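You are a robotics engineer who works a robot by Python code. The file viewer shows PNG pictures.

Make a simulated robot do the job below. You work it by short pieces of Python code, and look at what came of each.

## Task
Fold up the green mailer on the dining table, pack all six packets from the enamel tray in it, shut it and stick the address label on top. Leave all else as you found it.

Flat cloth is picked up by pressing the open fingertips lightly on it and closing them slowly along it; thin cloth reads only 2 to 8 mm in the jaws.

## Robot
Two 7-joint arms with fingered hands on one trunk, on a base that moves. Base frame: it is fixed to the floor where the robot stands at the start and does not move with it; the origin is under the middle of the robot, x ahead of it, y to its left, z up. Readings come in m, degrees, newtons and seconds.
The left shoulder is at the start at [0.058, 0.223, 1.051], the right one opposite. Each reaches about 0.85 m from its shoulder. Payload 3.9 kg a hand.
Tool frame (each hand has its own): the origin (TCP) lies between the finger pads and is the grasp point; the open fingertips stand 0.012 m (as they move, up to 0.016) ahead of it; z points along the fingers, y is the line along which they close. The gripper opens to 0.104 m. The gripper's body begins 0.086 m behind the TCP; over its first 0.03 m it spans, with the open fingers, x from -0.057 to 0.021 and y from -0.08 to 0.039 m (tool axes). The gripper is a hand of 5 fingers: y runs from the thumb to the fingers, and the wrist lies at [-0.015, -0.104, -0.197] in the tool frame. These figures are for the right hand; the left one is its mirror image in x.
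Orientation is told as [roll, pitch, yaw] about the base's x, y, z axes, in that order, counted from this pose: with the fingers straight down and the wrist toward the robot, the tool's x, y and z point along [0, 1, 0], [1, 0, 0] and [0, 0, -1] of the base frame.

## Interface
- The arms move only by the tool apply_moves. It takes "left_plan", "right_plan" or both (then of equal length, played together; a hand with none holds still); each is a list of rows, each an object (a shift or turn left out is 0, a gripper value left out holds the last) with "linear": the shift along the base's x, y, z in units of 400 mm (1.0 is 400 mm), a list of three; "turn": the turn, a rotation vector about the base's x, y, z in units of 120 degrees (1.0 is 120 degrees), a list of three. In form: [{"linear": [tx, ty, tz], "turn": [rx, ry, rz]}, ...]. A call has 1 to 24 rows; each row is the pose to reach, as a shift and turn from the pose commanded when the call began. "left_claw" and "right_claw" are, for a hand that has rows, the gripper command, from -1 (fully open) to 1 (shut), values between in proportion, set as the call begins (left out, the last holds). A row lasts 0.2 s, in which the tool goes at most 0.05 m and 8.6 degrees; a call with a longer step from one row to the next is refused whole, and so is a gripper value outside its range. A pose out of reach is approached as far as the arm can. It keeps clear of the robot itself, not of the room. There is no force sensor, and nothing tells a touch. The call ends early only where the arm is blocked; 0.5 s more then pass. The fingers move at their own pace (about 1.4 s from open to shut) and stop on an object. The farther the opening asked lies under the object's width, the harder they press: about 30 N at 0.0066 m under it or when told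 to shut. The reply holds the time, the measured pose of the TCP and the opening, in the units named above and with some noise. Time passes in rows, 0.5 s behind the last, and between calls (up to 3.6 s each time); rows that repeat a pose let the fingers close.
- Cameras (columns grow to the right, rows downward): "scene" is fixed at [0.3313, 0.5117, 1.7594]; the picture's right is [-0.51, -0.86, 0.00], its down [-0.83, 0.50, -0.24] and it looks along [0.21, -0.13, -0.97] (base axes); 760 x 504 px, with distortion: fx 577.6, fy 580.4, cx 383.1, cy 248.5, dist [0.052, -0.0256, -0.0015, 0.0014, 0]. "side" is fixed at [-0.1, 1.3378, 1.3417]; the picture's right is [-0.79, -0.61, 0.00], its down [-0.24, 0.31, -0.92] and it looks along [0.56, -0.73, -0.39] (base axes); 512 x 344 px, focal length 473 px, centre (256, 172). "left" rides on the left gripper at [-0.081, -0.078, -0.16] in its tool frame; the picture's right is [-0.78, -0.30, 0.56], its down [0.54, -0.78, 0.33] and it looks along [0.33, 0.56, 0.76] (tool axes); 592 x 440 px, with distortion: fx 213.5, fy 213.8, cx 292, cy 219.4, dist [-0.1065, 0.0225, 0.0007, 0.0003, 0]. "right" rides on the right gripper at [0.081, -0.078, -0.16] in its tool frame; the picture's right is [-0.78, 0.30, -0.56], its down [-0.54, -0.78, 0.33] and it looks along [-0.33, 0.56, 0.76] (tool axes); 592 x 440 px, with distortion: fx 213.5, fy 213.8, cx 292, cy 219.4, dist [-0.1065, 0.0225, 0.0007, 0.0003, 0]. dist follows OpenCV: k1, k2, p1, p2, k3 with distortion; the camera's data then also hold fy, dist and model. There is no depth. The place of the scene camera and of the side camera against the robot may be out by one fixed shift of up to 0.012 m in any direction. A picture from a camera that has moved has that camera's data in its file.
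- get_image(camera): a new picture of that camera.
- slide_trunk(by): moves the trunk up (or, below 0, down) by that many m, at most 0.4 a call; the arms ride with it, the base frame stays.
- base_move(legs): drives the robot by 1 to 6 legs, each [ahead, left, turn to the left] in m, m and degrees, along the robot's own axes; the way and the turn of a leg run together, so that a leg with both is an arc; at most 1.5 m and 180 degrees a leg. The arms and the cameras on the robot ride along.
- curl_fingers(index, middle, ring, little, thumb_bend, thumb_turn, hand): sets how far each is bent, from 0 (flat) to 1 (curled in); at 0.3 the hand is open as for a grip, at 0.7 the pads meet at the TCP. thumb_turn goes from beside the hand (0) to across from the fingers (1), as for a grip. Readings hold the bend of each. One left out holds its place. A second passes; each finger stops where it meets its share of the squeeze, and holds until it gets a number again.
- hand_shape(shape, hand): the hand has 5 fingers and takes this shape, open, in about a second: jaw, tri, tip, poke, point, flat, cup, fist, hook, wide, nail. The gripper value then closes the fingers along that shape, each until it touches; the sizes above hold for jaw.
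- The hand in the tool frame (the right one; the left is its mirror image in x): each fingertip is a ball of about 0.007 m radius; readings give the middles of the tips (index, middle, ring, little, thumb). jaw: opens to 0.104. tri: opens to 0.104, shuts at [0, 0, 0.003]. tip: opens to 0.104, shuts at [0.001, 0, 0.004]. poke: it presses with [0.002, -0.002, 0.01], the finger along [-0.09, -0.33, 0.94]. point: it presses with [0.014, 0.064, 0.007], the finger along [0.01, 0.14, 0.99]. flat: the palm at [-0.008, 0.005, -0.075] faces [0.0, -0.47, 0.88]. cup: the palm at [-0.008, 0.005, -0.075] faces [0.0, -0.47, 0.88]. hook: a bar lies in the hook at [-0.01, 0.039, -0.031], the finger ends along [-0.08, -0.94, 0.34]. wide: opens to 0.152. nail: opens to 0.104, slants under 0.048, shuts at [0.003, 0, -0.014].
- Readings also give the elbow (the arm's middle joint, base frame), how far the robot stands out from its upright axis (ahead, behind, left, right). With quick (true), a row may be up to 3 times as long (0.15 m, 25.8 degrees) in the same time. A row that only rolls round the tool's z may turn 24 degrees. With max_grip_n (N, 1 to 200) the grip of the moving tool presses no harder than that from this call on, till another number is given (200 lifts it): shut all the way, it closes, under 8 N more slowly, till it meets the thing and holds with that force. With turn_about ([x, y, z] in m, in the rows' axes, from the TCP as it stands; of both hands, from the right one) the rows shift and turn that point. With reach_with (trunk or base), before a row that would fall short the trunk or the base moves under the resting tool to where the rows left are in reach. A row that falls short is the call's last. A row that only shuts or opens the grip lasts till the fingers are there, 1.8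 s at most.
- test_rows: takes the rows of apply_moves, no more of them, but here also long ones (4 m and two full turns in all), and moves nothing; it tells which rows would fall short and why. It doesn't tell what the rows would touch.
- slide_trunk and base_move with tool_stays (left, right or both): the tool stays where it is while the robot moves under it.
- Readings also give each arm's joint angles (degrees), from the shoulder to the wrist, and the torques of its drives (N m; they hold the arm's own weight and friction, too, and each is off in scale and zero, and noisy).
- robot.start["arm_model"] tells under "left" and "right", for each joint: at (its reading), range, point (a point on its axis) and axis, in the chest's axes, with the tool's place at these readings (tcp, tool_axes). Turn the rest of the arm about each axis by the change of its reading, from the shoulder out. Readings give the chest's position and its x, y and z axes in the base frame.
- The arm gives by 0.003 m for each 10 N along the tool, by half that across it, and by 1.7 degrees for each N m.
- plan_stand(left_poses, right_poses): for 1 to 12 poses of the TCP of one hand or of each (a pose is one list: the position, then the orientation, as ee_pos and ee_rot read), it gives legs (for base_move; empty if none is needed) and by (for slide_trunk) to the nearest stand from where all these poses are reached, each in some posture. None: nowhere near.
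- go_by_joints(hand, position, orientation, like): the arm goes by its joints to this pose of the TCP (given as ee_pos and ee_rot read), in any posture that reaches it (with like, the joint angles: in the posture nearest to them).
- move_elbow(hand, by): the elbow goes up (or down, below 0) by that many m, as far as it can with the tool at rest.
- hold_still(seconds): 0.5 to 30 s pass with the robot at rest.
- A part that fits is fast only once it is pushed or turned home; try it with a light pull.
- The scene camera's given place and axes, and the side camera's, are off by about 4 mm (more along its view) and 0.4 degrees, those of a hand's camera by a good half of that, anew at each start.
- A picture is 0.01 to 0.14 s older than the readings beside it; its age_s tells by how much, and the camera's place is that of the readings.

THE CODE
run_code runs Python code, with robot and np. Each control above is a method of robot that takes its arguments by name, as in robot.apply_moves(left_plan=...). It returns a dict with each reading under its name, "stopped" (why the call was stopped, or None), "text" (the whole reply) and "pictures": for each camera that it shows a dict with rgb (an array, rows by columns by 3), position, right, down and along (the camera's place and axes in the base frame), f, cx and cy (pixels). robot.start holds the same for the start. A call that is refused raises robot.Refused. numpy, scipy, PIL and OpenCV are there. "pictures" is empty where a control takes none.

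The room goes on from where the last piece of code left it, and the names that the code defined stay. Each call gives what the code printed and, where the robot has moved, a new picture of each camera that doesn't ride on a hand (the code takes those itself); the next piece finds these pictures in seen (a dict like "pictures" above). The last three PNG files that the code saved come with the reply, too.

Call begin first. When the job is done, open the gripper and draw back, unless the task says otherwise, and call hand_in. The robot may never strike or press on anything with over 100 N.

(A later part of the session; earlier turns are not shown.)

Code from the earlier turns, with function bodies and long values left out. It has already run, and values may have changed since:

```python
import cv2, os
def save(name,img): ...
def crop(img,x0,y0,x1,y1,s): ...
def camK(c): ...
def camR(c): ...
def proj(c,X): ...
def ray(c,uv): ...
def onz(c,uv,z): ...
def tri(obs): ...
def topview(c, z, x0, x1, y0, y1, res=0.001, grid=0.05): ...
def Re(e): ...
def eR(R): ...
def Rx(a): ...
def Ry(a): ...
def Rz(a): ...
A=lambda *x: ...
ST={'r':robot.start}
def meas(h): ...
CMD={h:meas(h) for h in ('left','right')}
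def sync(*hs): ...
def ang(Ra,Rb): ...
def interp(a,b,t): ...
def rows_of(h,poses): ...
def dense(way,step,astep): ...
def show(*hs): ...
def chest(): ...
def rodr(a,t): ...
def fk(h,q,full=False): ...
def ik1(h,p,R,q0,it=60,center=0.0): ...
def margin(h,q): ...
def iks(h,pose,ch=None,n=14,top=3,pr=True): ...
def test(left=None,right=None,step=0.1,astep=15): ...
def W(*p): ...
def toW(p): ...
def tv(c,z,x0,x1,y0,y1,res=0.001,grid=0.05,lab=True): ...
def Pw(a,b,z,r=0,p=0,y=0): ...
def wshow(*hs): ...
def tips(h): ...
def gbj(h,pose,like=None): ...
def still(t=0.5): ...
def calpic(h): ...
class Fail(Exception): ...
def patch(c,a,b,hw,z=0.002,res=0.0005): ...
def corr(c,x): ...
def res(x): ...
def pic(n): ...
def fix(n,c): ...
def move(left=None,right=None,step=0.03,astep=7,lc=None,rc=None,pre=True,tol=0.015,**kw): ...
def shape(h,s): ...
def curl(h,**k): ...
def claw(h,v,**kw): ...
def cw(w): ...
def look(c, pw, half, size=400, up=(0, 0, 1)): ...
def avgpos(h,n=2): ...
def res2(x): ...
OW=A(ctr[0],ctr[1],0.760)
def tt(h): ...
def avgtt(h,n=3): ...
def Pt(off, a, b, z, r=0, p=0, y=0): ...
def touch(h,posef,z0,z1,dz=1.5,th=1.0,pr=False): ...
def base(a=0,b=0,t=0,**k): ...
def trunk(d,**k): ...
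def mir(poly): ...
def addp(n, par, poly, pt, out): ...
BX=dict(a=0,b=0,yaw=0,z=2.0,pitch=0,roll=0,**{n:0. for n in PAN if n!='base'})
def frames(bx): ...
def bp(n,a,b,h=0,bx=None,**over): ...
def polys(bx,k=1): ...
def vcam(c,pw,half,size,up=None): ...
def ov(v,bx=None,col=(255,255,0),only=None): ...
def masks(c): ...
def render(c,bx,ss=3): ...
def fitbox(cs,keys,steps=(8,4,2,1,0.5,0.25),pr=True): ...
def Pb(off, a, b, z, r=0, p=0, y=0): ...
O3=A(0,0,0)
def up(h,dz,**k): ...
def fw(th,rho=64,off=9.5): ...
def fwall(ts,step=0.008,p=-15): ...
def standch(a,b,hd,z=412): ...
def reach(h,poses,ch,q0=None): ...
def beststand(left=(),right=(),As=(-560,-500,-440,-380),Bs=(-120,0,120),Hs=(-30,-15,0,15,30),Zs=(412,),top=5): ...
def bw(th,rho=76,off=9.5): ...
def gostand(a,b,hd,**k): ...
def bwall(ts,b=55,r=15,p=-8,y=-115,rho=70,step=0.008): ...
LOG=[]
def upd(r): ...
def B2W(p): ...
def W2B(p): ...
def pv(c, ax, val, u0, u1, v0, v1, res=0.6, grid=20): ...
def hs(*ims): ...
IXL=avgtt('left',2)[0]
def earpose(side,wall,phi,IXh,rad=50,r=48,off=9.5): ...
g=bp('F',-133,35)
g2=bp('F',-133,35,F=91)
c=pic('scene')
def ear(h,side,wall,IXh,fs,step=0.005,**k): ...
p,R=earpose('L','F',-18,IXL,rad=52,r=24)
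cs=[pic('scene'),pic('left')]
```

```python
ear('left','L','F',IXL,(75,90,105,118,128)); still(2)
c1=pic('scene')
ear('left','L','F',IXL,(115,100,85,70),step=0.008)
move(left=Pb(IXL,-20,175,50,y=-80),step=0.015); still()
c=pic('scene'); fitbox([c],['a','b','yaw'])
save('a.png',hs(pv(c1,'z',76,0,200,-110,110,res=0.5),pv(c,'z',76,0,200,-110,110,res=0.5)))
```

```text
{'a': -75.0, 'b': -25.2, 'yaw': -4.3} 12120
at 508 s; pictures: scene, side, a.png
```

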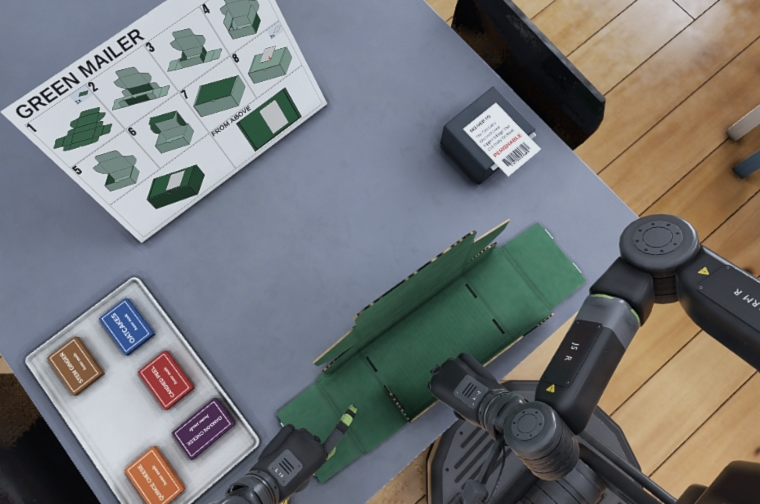

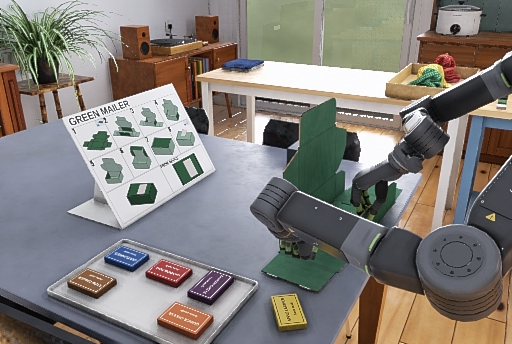

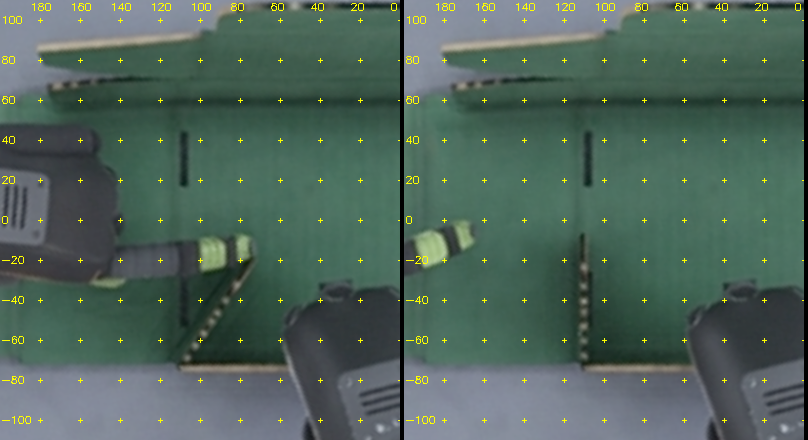

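```python
from scipy.ndimage import map_coordinates
from scipy.optimize import minimize
def fitslots(c,which=((1,1),(1,-1),(-1,1),(-1,-1)),pr=True):
    g=np.log(cv2.GaussianBlur(c['rgb'][...,1].astype(np.float32),(0,0),0.5)+5)
    ins=[];outs=[]
    for sa,sb in which:
        ins+=[(sa*38+u,sb*106.7,2) for u in np.linspace(-13,13,9)]
        outs+=[(sa*38+u,sb*(106.7-6),2) for u in np.linspace(-13,13,5)]+[(sa*38+u,sb*106.7,2) for u in (-18,-17,17,18)]
    ins=np.array(ins);outs=np.array(outs)
    def f(x):
        def s(P_): uv=proj(c,W((P_@Rz(x[2]).T+A(x[0],x[1],0))/1000)); return map_coordinates(g,[uv[:,1],uv[:,0]],order=1).mean()
        return s(ins)-s(outs)
    best=min(((f(x),x) for x in [(BX['a']+i,BX['b']+j,BX['yaw']+k) for i in (-8,-4,0,4,8) for j in (-8,-6,-4,-2,0,2,4,6,8) for k in (-2,0,2)]),key=lambda t:t[0])
    x0=np.array(best[1]); r=minimize(f,x0,method='Nelder-Mead',options=dict(initial_simplex=np.vstack([x0,x0+np.diag([2,1,0.7])]),xatol=0.05))
    BX.update(a=r.x[0],b=r.x[1],yaw=r.x[2])
    if pr: print('slots',np.round(r.x,1),round(r.fun,2))
BX['eFL']=90
fitslots(c); fitbox([c,pic('side')],['B','lid'])
p,R=earpose('L','B',-18,IXL,rad=52,r=26); p2=p+W(0,0.045,0)-OW
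move(left=[Pb(IXL,20,215,60,y=-90),(p2+A(0,0,0.03),R),(p2,R),(p,R)],step=0.02)
ear('left','L','B',IXL,(0,15,30,45,60),r=26)
BX['eBL']=58
cs=[pic('scene'),pic('left')]; fitslots(cs[0])
save('a.png',hs(pv(cs[0],'z',76,0,200,-110,110,res=0.5),ov(vcam(cs[1],bp('base',20,110,40),120,440))))
```

```text
slots [-78.4 -25.   -4.2] -0.69
{'B': 93.2, 'lid': -7.5} 18296
Traceback (most recent call last):
  File "code52", line 21, in <module>
    move(left=[Pb(IXL,20,215,60,y=-90),(p2+A(0,0,0.03),R),(p2,R),(p,R)],step=0.02)
    ~~~~^^^^^^^^^^^^^^^^^^^^^^^^^^^^^^^^^^^^^^^^^^^^^^^^^^^^^^^^^^^^^^^^^^^^^^^^^^
  File "code14", line 18, in move
    raise Fail('PRETEST n=%d: '%len(idx)+'\n'.join(l for l in t.split('\n') if 'fingertips at' not in l))
Fail: PRETEST n=15: left hand would fall short: row 9, 10, 11, 12, 13, 14, 15 (row 9: the arm is stretched; short by 0.014 m and 2.0 degrees; the last pose is in reach with the trunk moved by -0.15 m; with reach_with the robot looks for a place from which the rows are in reach)
at 508 s; pictures: scene, side
```

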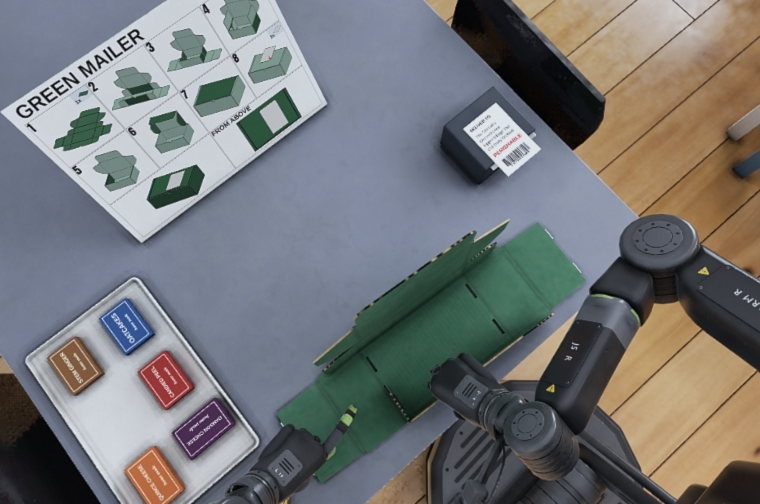

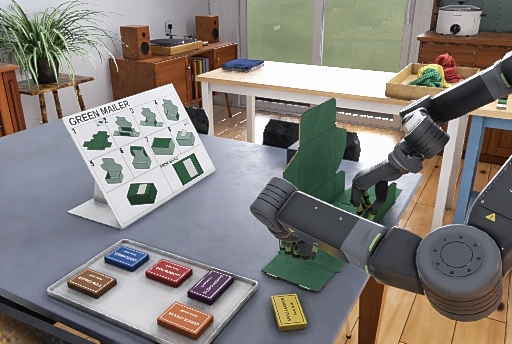

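```python
def earpose(side,wall,phi,IXh,rad=50,r=48,off=9.5,pit=0):
    s=1 if side=='L' else -1; n='e'+wall+side; ov_={n:phi}
    if wall=='F':
        y=np.interp(phi,[0,60,130],[-68,-75,-95]); p=bp(n,-71-r,s*(110+rad),-off,**ov_)
    else:
        y=np.interp(phi,[0,60,130],[-93,-82,-70]); p=bp(n,71+r,s*(110+rad),-off,**ov_)
    return Pt(IXh,*p,p=pit,y=s*y+BX['yaw'])
BX.update(B=90,lid=-2)
p,R=earpose('L','B',-15,IXL,rad=52,r=26); p2=p+W(0,0.045,0)-OW
move(left=[Pb(IXL,20,215,60,y=-85),(p2+A(0,0,0.03),R),(p2,R),(p,R)],step=0.02)
ear('left','L','B',IXL,(0,15,30,45,60),r=26)
BX['eBL']=58
cs=[pic('scene'),pic('left')]; fitslots(cs[0])
save('a.png',hs(pv(cs[0],'z',76,0,200,-110,110,res=0.5),ov(vcam(cs[1],bp('base',20,110,40),120,440))))
```

```text
slots [-78.5 -25.4  -4.3] -0.22
at 516 s; pictures: scene, side, a.png
```

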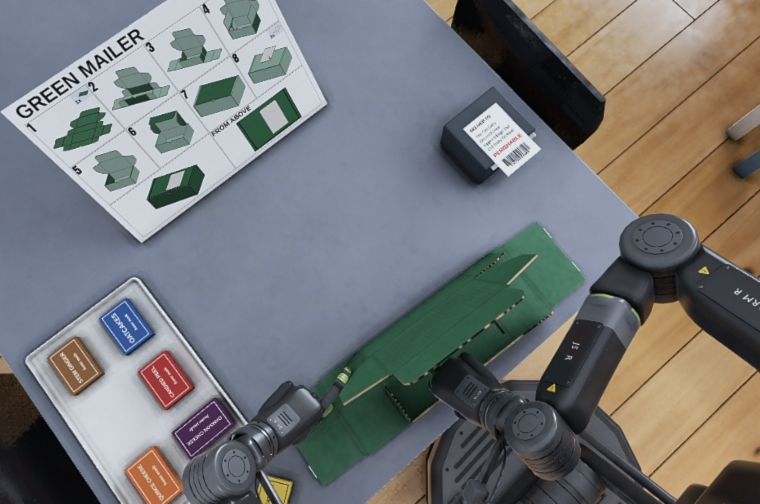

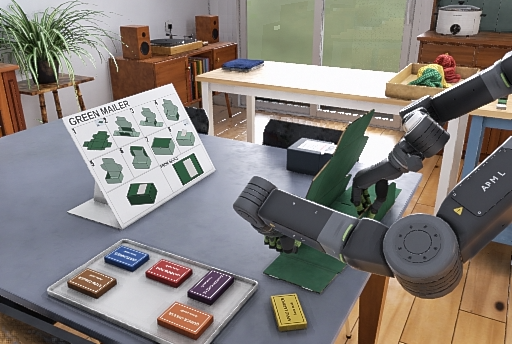

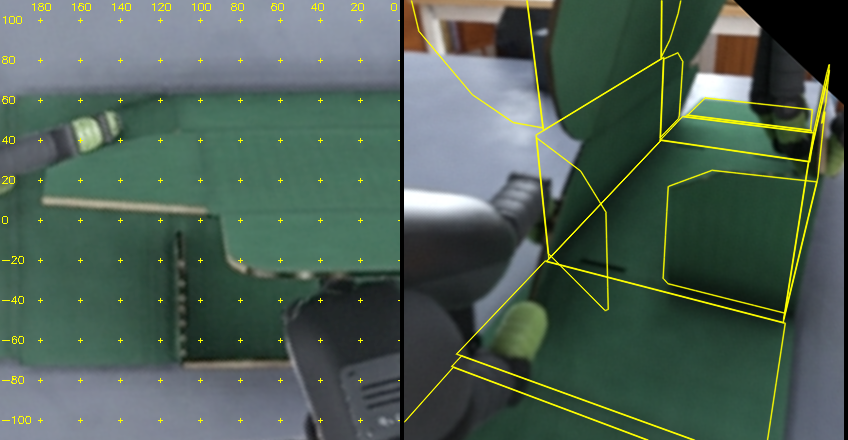

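```python
print(np.round(tt('left')[0]))
ear('left','L','B',IXL,(40,20,0,-15),r=26,step=0.008)
claw('right',cw(40)); still(); up('right',65,step=0.015); still()
c=pic('scene'); fitslots(c)
claw('right',cw(76)); print(np.round(avgtt('right',1)))
move(right=Pb(O3,-3,22,128,y=0)); move(right=Pb(O3,-3,22,30,y=0),step=0.015); still()
c=pic('scene'); cl=pic('left')
save('a.png',hs(pv(c,'z',76,-60,200,-110,110,res=0.5),pv(cl,'b',30,-110,110,-20,200,res=0.5)))
```

```text
[  4.  94. -39.]
slots [-80.1 -23.9  -3. ] -0.7
[[  6.  45.   4.]
 [-10.  46.   4.]
 [-28.  45.   0.]
 [-43.  47. -14.]
 [  0. -47.   3.]]
at 529 s; pictures: scene, side, a.png
```

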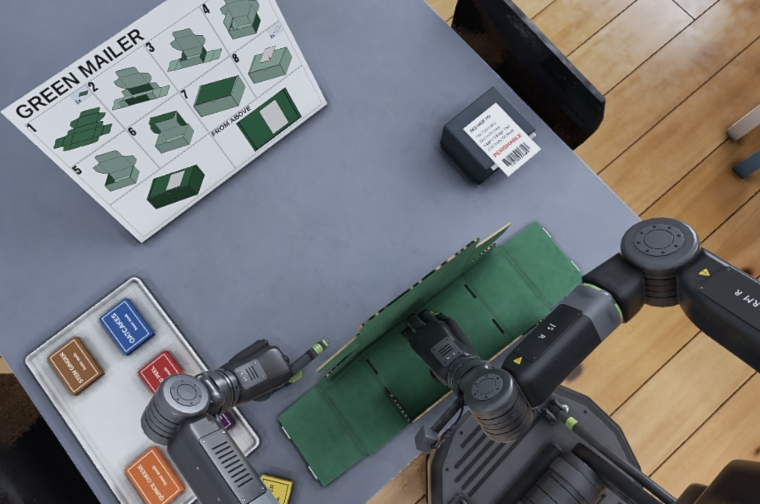

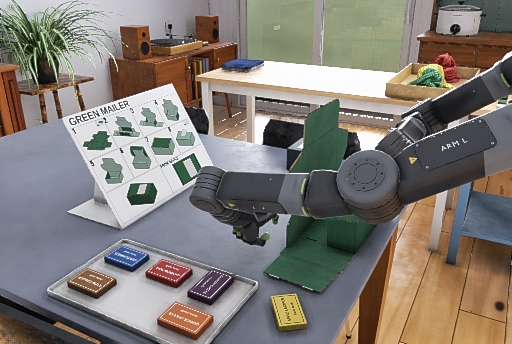

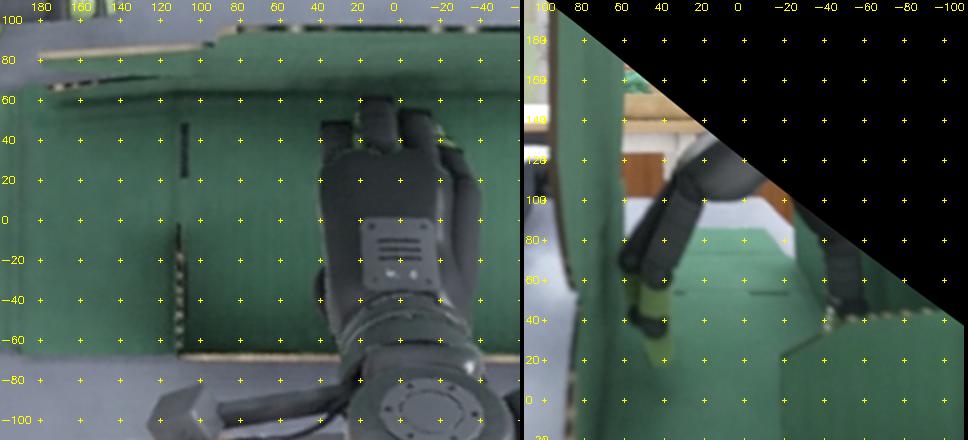

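```python
move(right=Pb(O3,6,22,20,y=0),step=0.01); move(right=Pb(O3,6,22,3,y=0),step=0.005,tol=0.03); still(); wshow('right')
ear('left','L','B',IXL,(-15,0,15,30,45),r=26); print(np.round(tt('left')[0]))
BX['eBL']=43
cs=[pic('scene'),pic('left')]
save('a.png',hs(pv(cs[0],'z',76,0,200,-110,110,res=0.5),ov(vcam(cs[1],bp('base',20,110,40),120,440))))
```

```text
right [-70.6  -1.9  15. ] [ 0.3 -0.6 -3.5] err [ 2.4  0.3 12. ] 0.8 w 0.0782 q [ 53  14 -84 102  14 -94  91] el [-197 -313  210]
[  3.  98. -40.]
at 536 s; pictures: scene, side, a.png
```

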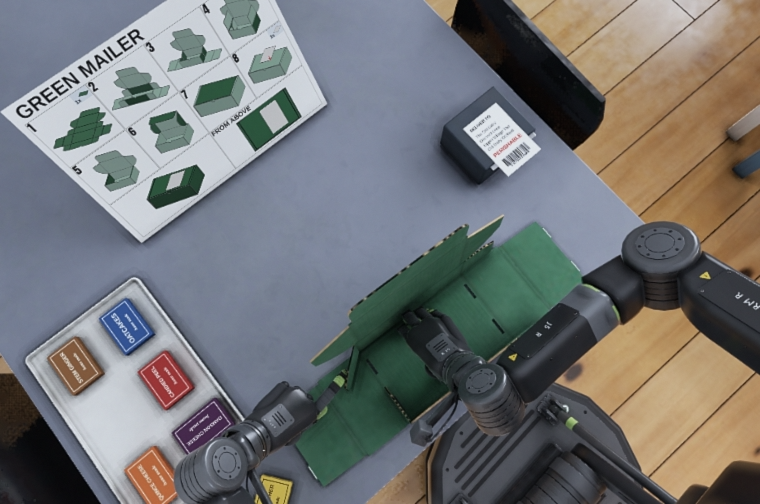

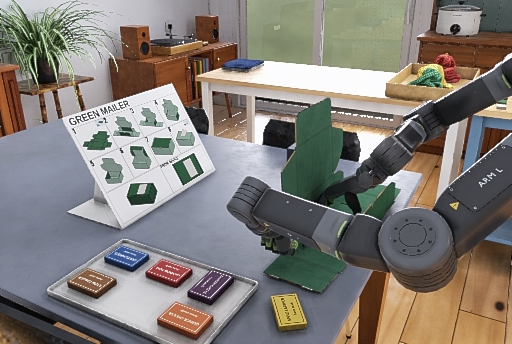

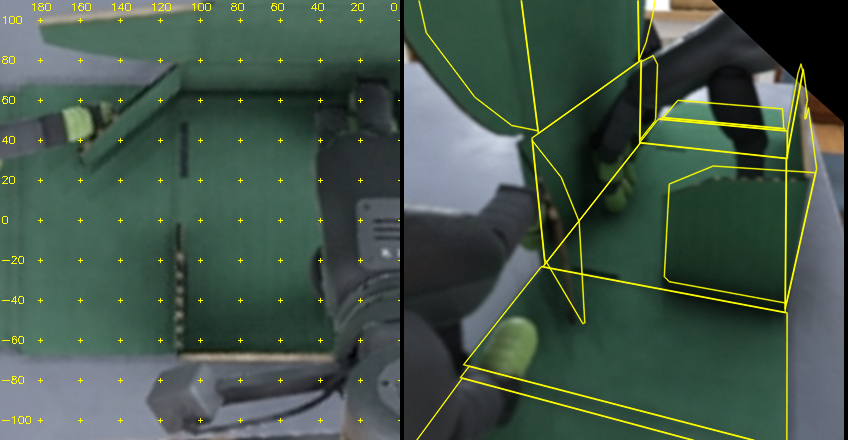

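```python
ear('left','L','B',IXL,(60,75,90),r=26); print(np.round(tt('left')[0]),ST['r']['left_bend'][0],np.round(W2B(tips('left')[0])))
c1=pic('scene')
ear('left','L','B',IXL,(105,118,126),r=26); print(np.round(tt('left')[0]),ST['r']['left_bend'][0],np.round(W2B(tips('left')[0])))
c2=pic('scene'); cl=pic('left')
save('a.png',hs(pv(c1,'z',76,0,200,-110,110,res=0.5),pv(c2,'z',76,0,200,-110,110,res=0.5),look(cl,bp('base',20,110,40),120,440)))
```

```text
[  3.  99. -42.] 0.0 [ 32. 116.  53.]
[  3.  98. -41.] 0.0 [38. 86. 51.]
at 543 s; pictures: scene, side, a.png
```

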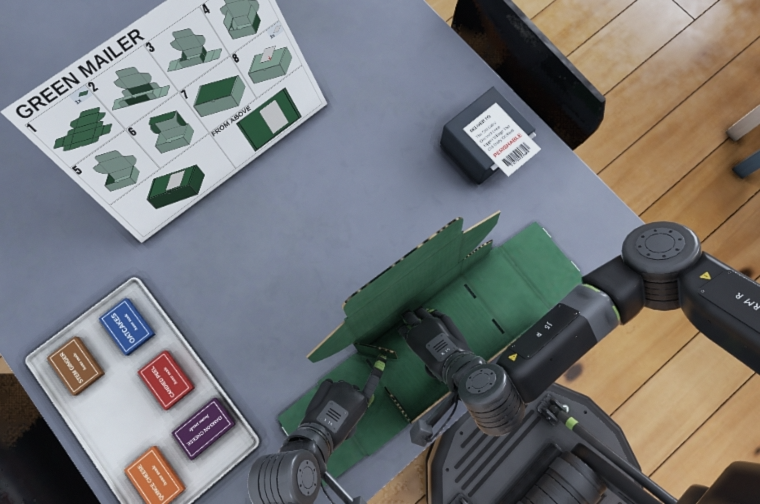

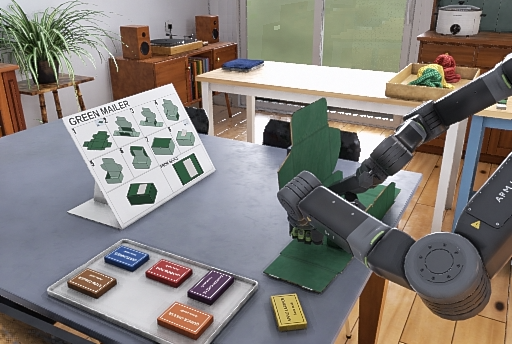

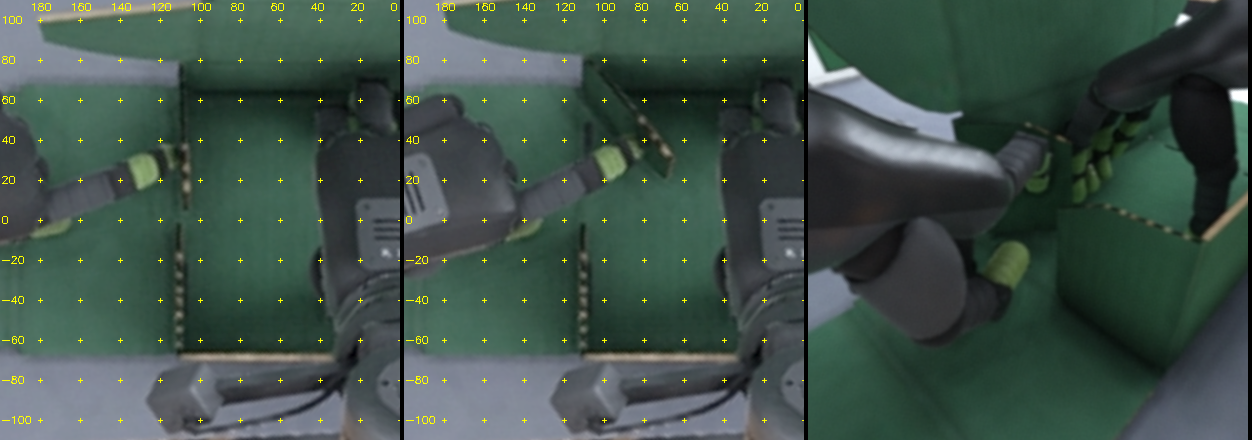

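```python
ear('left','L','B',IXL,(110,95,80),r=26,step=0.008)
move(left=Pb(IXL,10,190,45,y=-78),step=0.015); still(); print(np.round(tt('left')),ST['r']['left_bend'])
move(right=Pb(O3,-3,22,22,y=0),step=0.01,tol=0.03); move(right=Pb(O3,-5,10,135,y=0),step=0.02); move(right=Pb(O3,-60,-200,150,y=30)); still()
c=pic('scene'); fitslots(c)
for l in LOG[-60::4]: print(l['time_s'],np.round(np.array(l['left_fingertips'][0])*1000))
save('a.png',hs(pv(c,'z',76,-200,200,-110,110,res=0.5),pv(pic('left'),'b',110,-110,110,-20,200,res=0.5)))
```

```text
[[  3.  99. -42.]
 [ 10.  -7. -58.]
 [ 26. -10. -64.]
 [ 36. -10. -66.]
 [-14.  36. -37.]] [0.0, 1.0, 1.0, 0.99, 1.0, 0.9]
Traceback (most recent call last):
  File "code57", line 4, in <module>
    move(right=Pb(O3,-3,22,22,y=0),step=0.01,tol=0.03); move(right=Pb(O3,-5,10,135,y=0),step=0.02); move(right=Pb(O3,-60,-200,150,y=30)); still()
                                                                                                    ~~~~^^^^^^^^^^^^^^^^^^^^^^^^^^^^^^^^
  File "code14", line 18, in move
    raise Fail('PRETEST n=%d: '%len(idx)+'\n'.join(l for l in t.split('\n') if 'fingertips at' not in l))
Fail: PRETEST n=8: right hand would fall short: row 7, 8 (row 7: joint 4 at its end (1 is at the shoulder); short by 0.017 m and 2.0 degrees; the last pose is in reach with the trunk moved by 0.05 m; with reach_with the robot looks for a place from which the rows are in reach)
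at 549 s; pictures: scene, side
```

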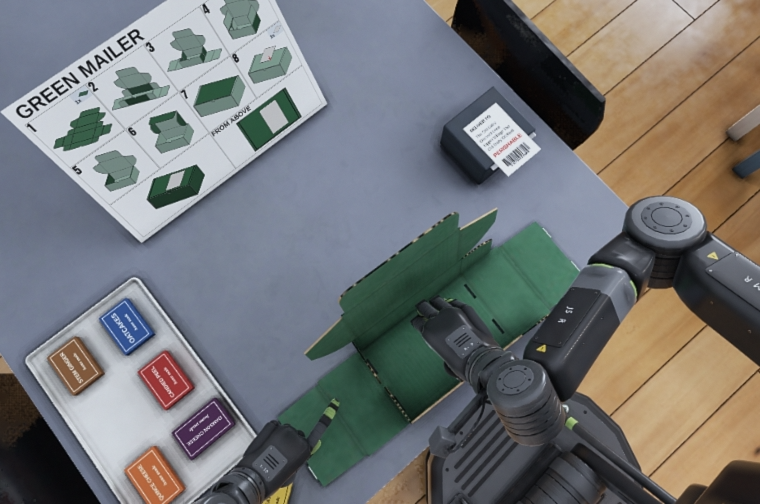

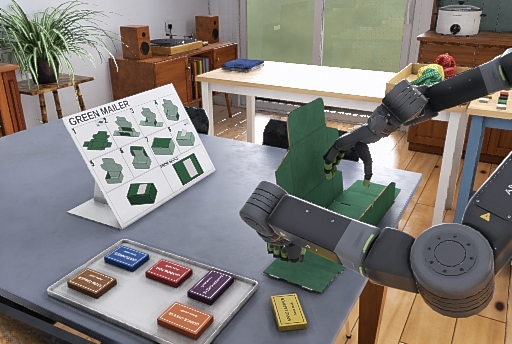

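```python
move(right=Pb(O3,-20,-220,125,y=40)); still()
c=pic('scene'); fitslots(c)
prev=None
for l in LOG:
    t=np.round(np.array(l['left_fingertips'][0])*1000)
    if prev is None or np.abs(t-prev).max()>3: print(l['time_s'],t,l['left_bend']); prev=t
BX.update(eBL=90,eFL=90); fitbox([c,pic('side')],['B','lid'])
save('a.png',hs(pv(c,'z',76,-200,200,-110,110,res=0.5),pv(pic('left'),'b',110,-110,110,-20,200,res=0.5)))
```

```text
slots [-80. -24.  -3.] -0.61
376.7 [ -9.  94. -23.] [0.02, 0.0, 0.0, 0.0, 0.92, 0.02]
443.7 [-14.  64.  -0.] [0.28, 0.99, 0.98, 0.96, 1.0, 0.63]
445.0 [-10.  85. -12.] [0.11, 1.0, 1.0, 0.99, 1.0, 0.9]
445.5 [-11.  90. -18.] [0.06, 1.0, 1.0, 0.99, 1.0, 0.9]
467.7 [-11.  96. -24.] [0.0, 1.0, 1.0, 0.99, 1.0, 0.9]
496.8 [ -3.  96. -24.] [0.0, 1.0, 1.0, 0.99, 1.0, 0.9]
501.0 [  5.  98. -34.] [0.0, 1.0, 1.0, 0.99, 1.0, 0.9]
503.5 [  4. 100. -40.] [0.0, 1.0, 1.0, 0.99, 1.0, 0.9]
506.0 [  3. 100. -44.] [0.0, 1.0, 1.0, 0.99, 1.0, 0.9]
515.8 [  4.  95. -38.] [0.0, 1.0, 1.0, 0.99, 1.0, 0.9]
539.4 [  3.  99. -42.] [0.0, 1.0, 1.0, 0.99, 1.0, 0.9]
{'B': 82.8, 'lid': -2.2} 18196
at 553 s; pictures: scene, side, a.png
```

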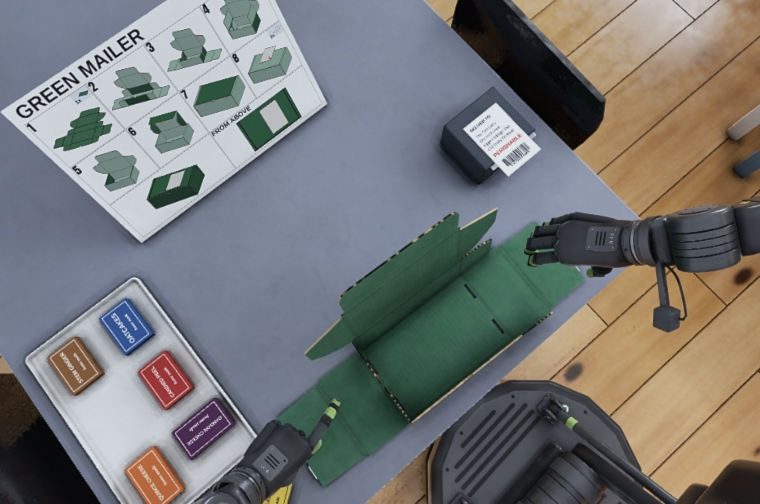

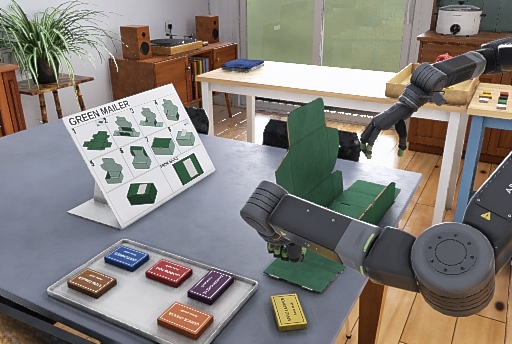

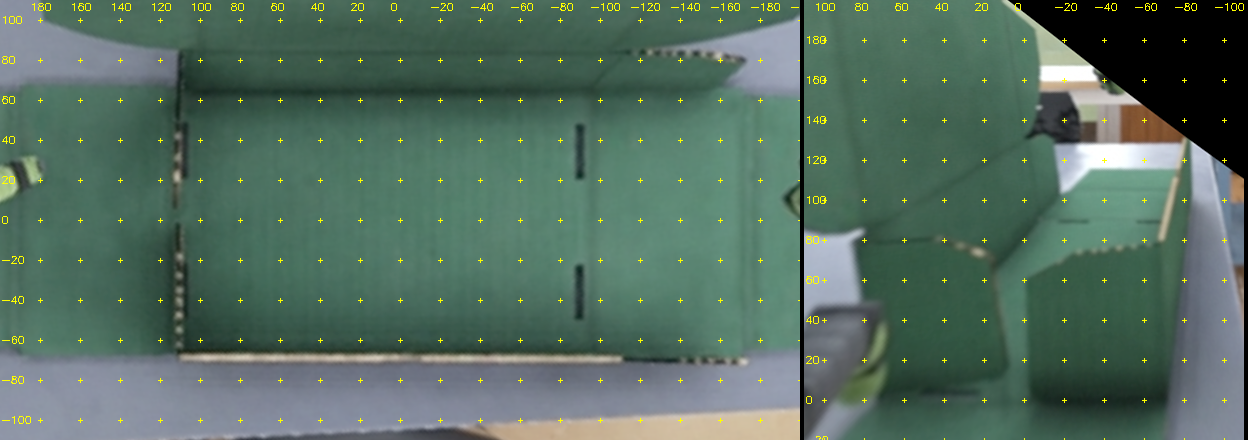

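```python
BX.update(F=92,B=84,lid=-2)
move(left=Pb(IXL,-20,230,140,y=-60)); shape('left','jaw'); claw('left',cw(40))
gostand(-585,-40,0,tool_stays='both'); c=pic('scene'); fitslots(c)
g=bp('F',-133,-5)
move(left=[Pb(O3,-60,120,135,y=-30),Pt(O3,g[0],g[1],125,y=BX['yaw']-13)])
move(left=Pt(O3,*g,y=BX['yaw']-13),step=0.015); claw('left',1,max_grip_n=20); still()
c=pic('scene'); fitslots(c); wshow('left')
def carry(h,a,b,yaw,step=0.006,dz=0):
    p,R=CMD[h]; q=W2B(toW(p)*1000); d=yaw-BX['yaw']; BX.update(a=a,b=b,yaw=yaw); q=B2W(q)+A(0,0,dz)
    move(**{h:(W(q/1000),Rz(d)@R)},step=step,astep=2); still()
carry('left',-143,-40,0); c=pic('scene'); fitslots(c)
save('a.png',ov(vcam(c,bp('base',0,0,40),330,700)))
```

```text
chest [-580.  -39.  412.] -0.1
slots [-80.1 -24.   -3. ] -0.62
slots [-81.6 -24.1  -2.8] -0.75
left [-149.1  -26.2   64.7] [  0.1   0.  -16. ] err [-0.  -0.8  0.7] 0.1 w 0.0002 q [ 38  21 -60 116  15 -89  50] el [-352  285  162]
slots [-142.   -40.1    0.6] -0.51
at 571 s; pictures: scene, side, a.png
```

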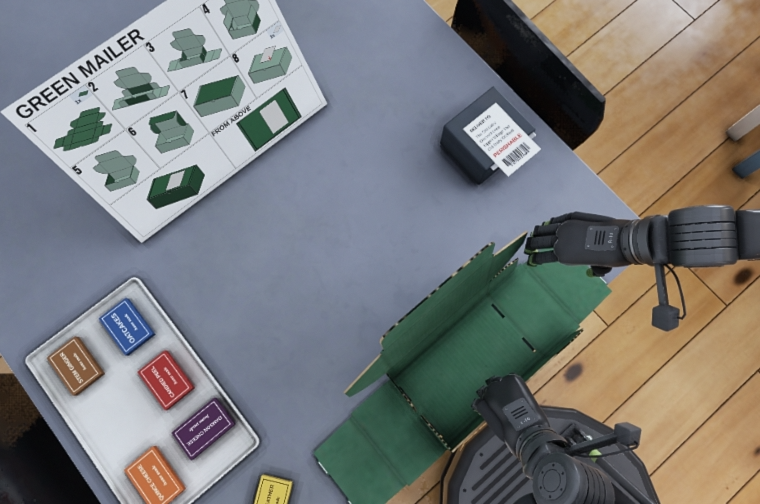

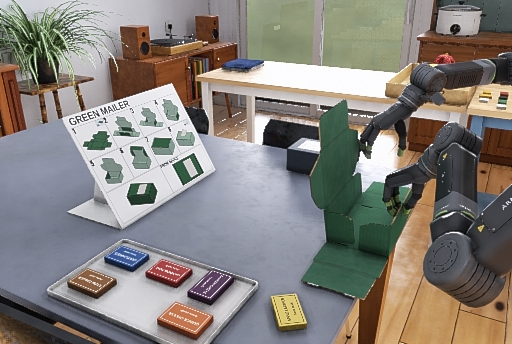

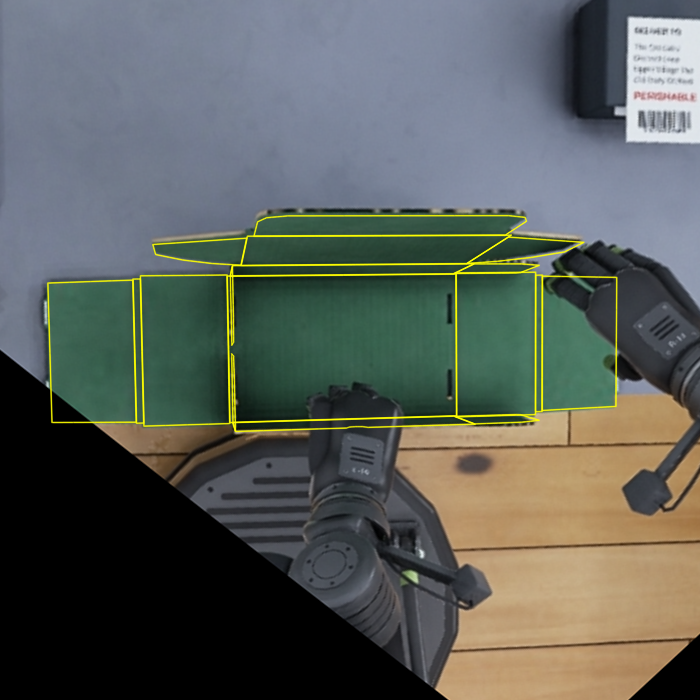

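```python
p,R=CMD['right']; move(right=(p+W(-0.02,-0.06,0)-OW,R))
shape('right','point'); curl('right',index=0.05,thumb_turn=1.0,thumb_bend=1.0); IXR=avgtt('right',2)[0]; print(IXR)
up('left',-2,pre=False)
p,R=earpose('R','F',-18,IXR,rad=52,r=26); p2=p+W(0,-0.04,0)-OW
move(right=[(p2+A(0,0,0.09),R),(p2,R),(p,R)],step=0.02)
ear('right','R','F',IXR,(0,15,30,45,60),r=26); print(np.round(tt('right')[0]))
c1=pic('scene'); fitslots(c1)
save('a.png',hs(pv(c1,'z',76,-200,0,-110,110,res=0.5),look(pic('right'),bp('base',-30,-110,40),120,440)))
```

```text
[  9.5  90.7 -18.6]
[  9.  88. -16.]
slots [-142.4  -36.7    2.7] -0.59
at 585 s; pictures: scene, side, a.png
```

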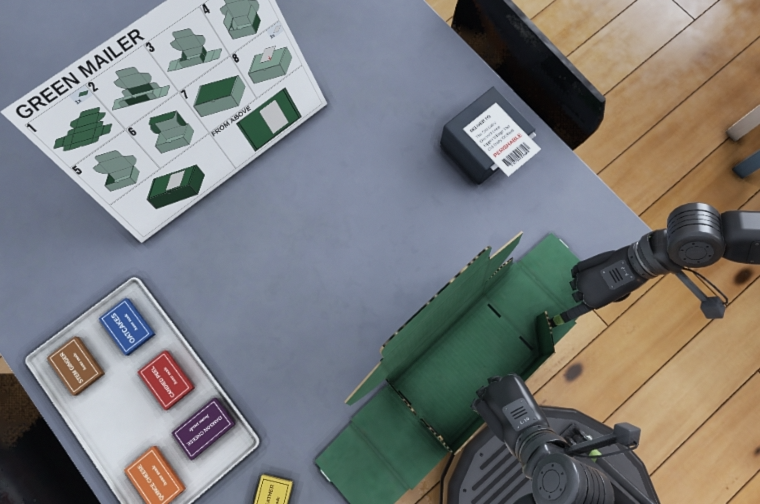

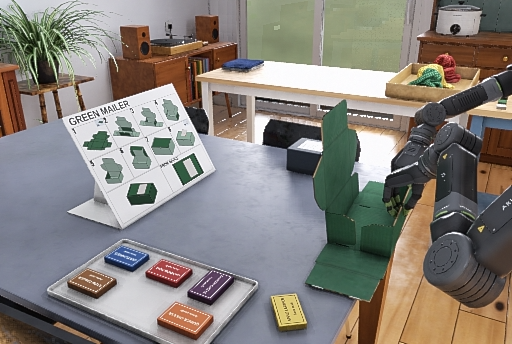

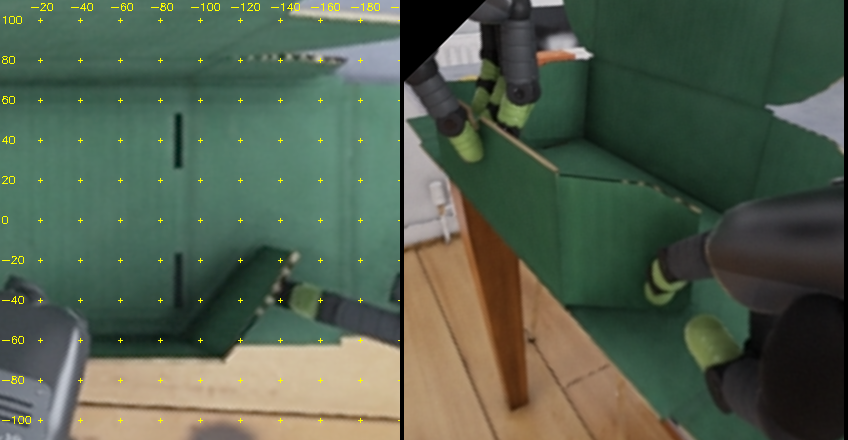

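```python
ear('right','R','F',IXR,(75,90,105,118,129),r=26); still(1.5); print(np.round(tt('right')[0]))
c1=pic('scene'); fitslots(c1,which=((1,1),(1,-1),(-1,1))); i1=pv(c1,'z',76,-200,0,-110,110,res=0.5)
ear('right','R','F',IXR,(112,95,78),r=26,step=0.008)
move(right=Pb(IXR,-20,-175,50,y=80),step=0.015); still()
c=pic('scene'); fitslots(c)
save('a.png',hs(i1,pv(c,'z',76,-200,0,-110,110,res=0.5)))
```

```text
[  8.  88. -16.]
slots [-142.6  -36.8    2.9] -0.37
slots [-142.5  -36.6    2.7] -0.37
at 596 s; pictures: scene, side, a.png
```

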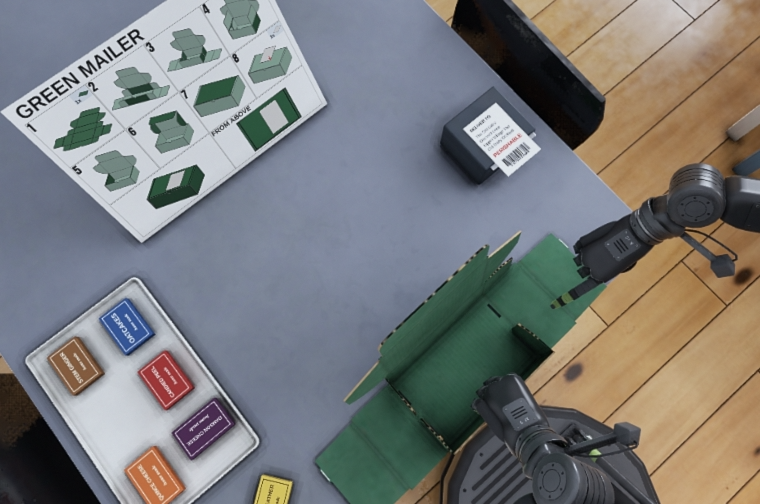

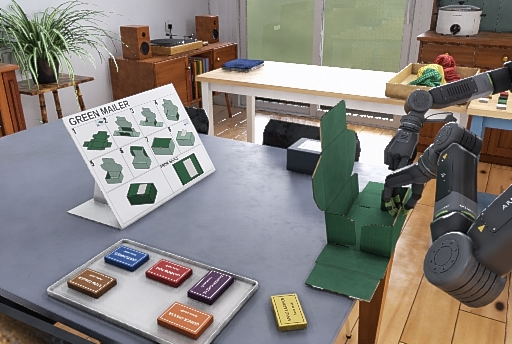

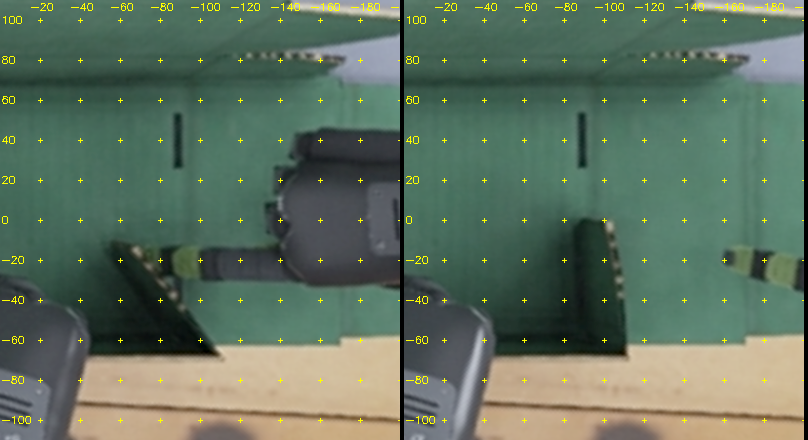

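```python
BX.update(eFR=95,B=86)
p,R=earpose('R','B',-16,IXR,rad=52,r=26); p2=p+W(0,-0.04,0)-OW
move(right=[Pb(IXR,20,-210,55,y=85),(p2+A(0,0,0.025),R),(p2,R),(p,R)],step=0.02)
BX['B']=92
ear('right','R','B',IXR,(0,15,30,45,60),r=24); print(np.round(tt('right')[0]))
c1=pic('scene'); fitslots(c1,which=((1,1),(1,-1),(-1,1)))
save('a.png',hs(pv(c1,'z',76,-200,200,-110,110,res=0.5),look(pic('right'),bp('base',30,-110,40),120,440)))
```

```text
[  8.  88. -16.]
slots [-132.3  -36.5    3.7] -0.37
at 604 s; pictures: scene, side, a.png
```

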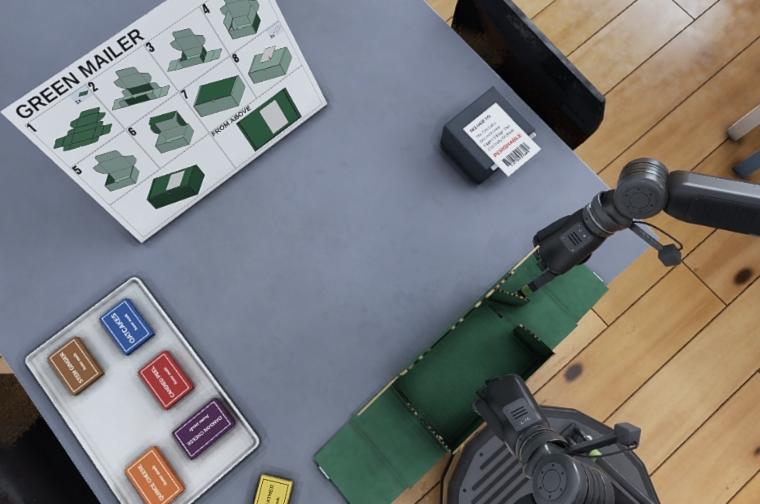

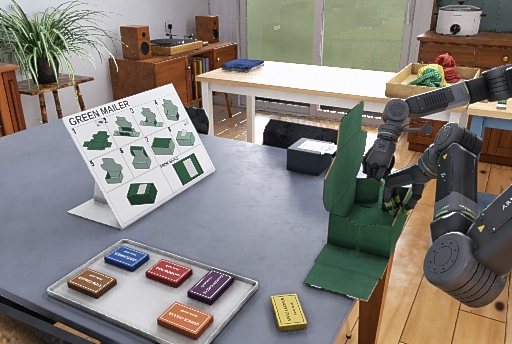

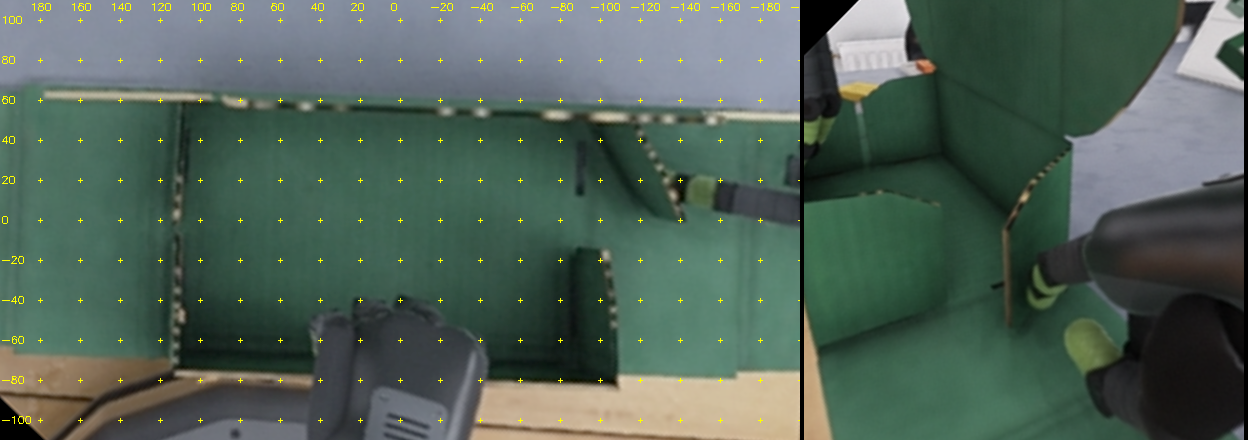

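```python
BX.update(a=-142.5,b=-36.6,yaw=2.6)
ear('right','R','B',IXR,(75,90,105,118,127),r=24); still(1.5)
c1=pic('scene'); i1=pv(c1,'z',76,-200,0,-110,110,res=0.5)
ear('right','R','B',IXR,(112,95,78),r=24,step=0.008)
move(right=Pb(IXR,10,-190,50,y=80),step=0.015); still()
c=pic('scene')
save('a.png',hs(i1,pv(c,'z',76,-200,200,-110,110,res=0.5)))
save('b.png',hs(pv(pic('right'),'b',-110,-110,110,-20,200,res=0.5),pv(pic('side'),'b',110,-110,110,-20,200,res=0.5)))
```

```text
at 614 s; pictures: scene, side, a.png, b.png
```

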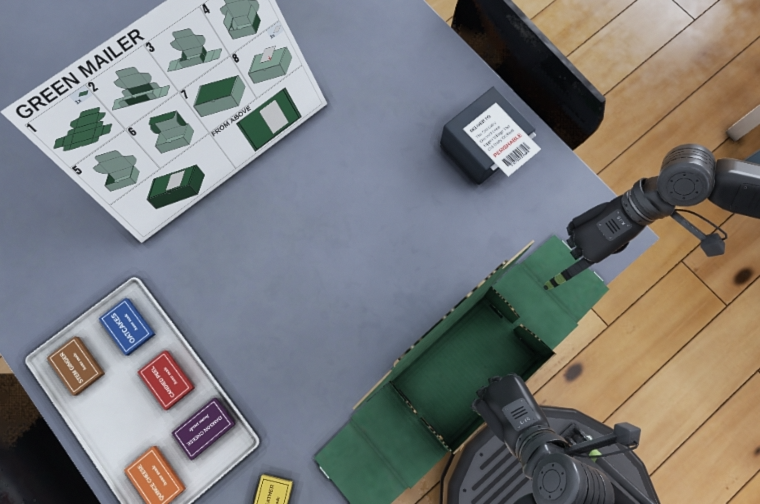

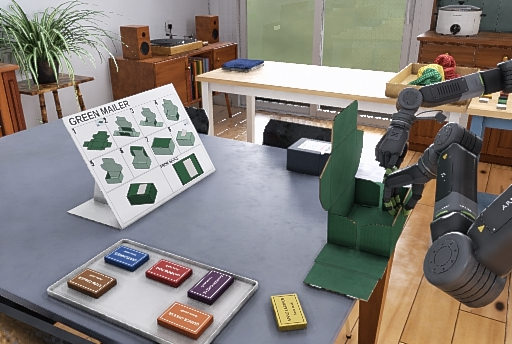

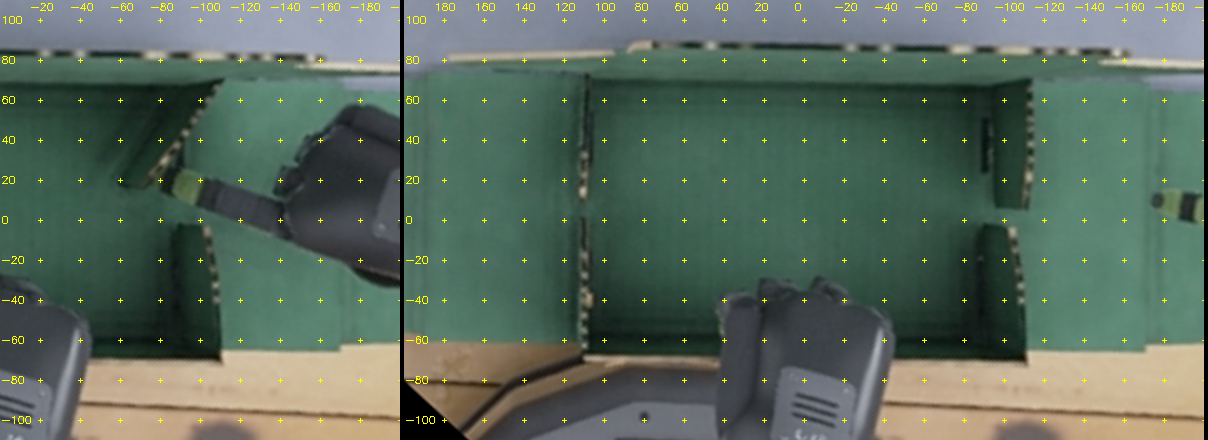

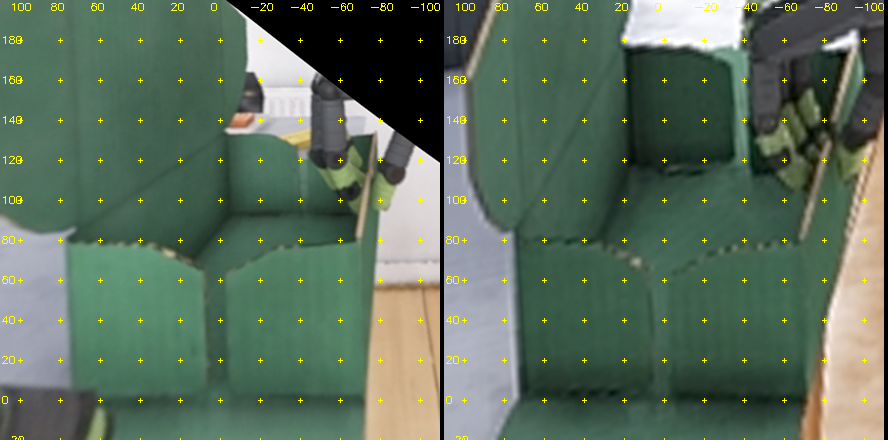

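```python
BX.update(eFR=95,eBR=89,B=90,F=91,lid=-1)
move(right=Pb(IXR,-20,-260,110,y=50))
carry('left',-142,-38,-4); c=pic('scene'); fitbox([c],['a','b','yaw'])
shape('right','nail'); claw('right',cw(40)); curl('right',index=1.0,middle=1.0,ring=1.0,little=1.0); TN=avgtt('right',2); print(np.round(TN[4]))
def wingpt(s,th,r,off=9.5):
    t=np.radians(th); return s*(113+r*np.cos(t)+off*np.sin(t)),1.5+r*np.sin(t)-off*np.cos(t)
print(B2W([-67,-255,0]))
way=[Pb(TN[4],-88,-255,50,p=-15,y=8),Pb(TN[4],-88,-255,-13,p=-15,y=8),Pb(TN[4],-57,-255,-13,p=-15,y=8)]
print(reach('right',way+[Pb(TN[4],-55,*wingpt(-1,t,142),p=-15,y=8) for t in (30,60,90)],chest()))
move(right=way[0]); move(right=way[1],step=0.012); still(); print(np.round(tips('right')[4]))
save('a.png',hs(ov(vcam(c,bp('base',0,0,40),330,600)),look(pic('right'),B2W([-67,-255,0]),90,500)))
```

```text
{'a': -138.8, 'b': -34, 'yaw': -0.6} 10479
[  1. -28. -15.]
[-208.5276 -288.254     0.    ]
[10.3548 20.3069 24.4346 12.8724  6.0078  6.3177]
[-229. -290.  -14.]
at 627 s; pictures: scene, side, a.png
```

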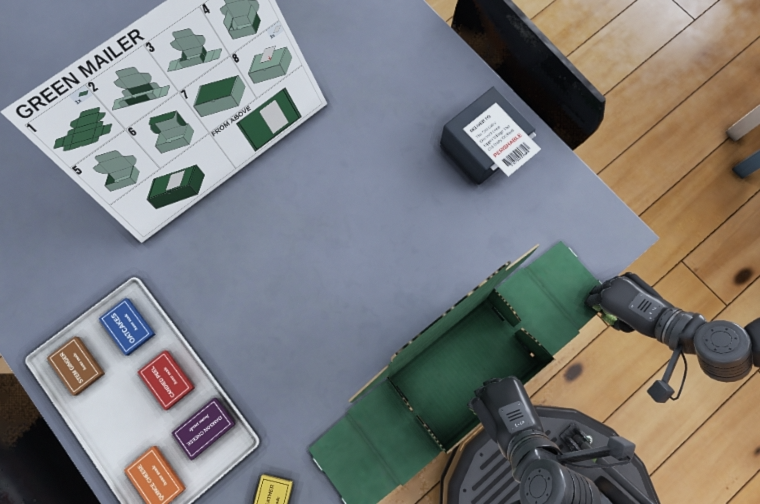

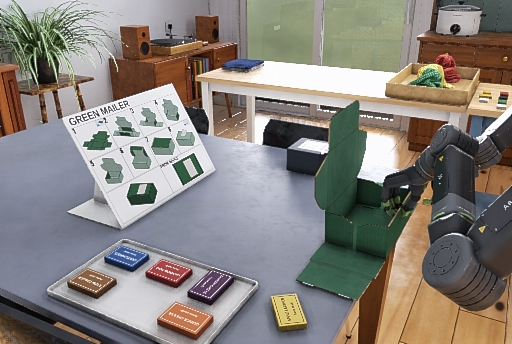

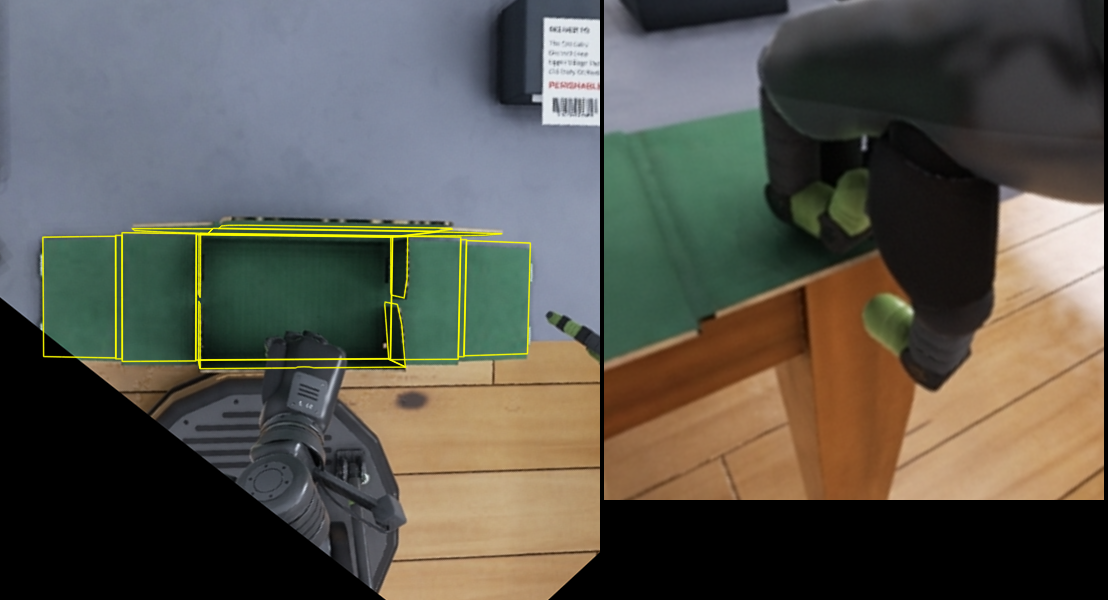

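```python
gostand(-635,-40,0,tool_stays='both')
carry('left',-143,-36,-4.5); c=pic('scene'); fitbox([c],['a','b','yaw']); e=B2W([-67,-255,0]); print(e)
move(right=Pt(TN[4],-205,e[1],-13,p=-15,y=5),step=0.006); still()
save('a.png',hs(ov(vcam(c,bp('base',0,0,40),330,600)),look(pic('right'),B2W([-67,-255,0]),90,500)))
```

```text
chest [-635.  -41.  411.] 0.3
{'a': -143, 'b': -39, 'yaw': -6.9} 11115
[-240.1496 -284.104     0.    ]
at 632 s; pictures: scene, side, a.png
```

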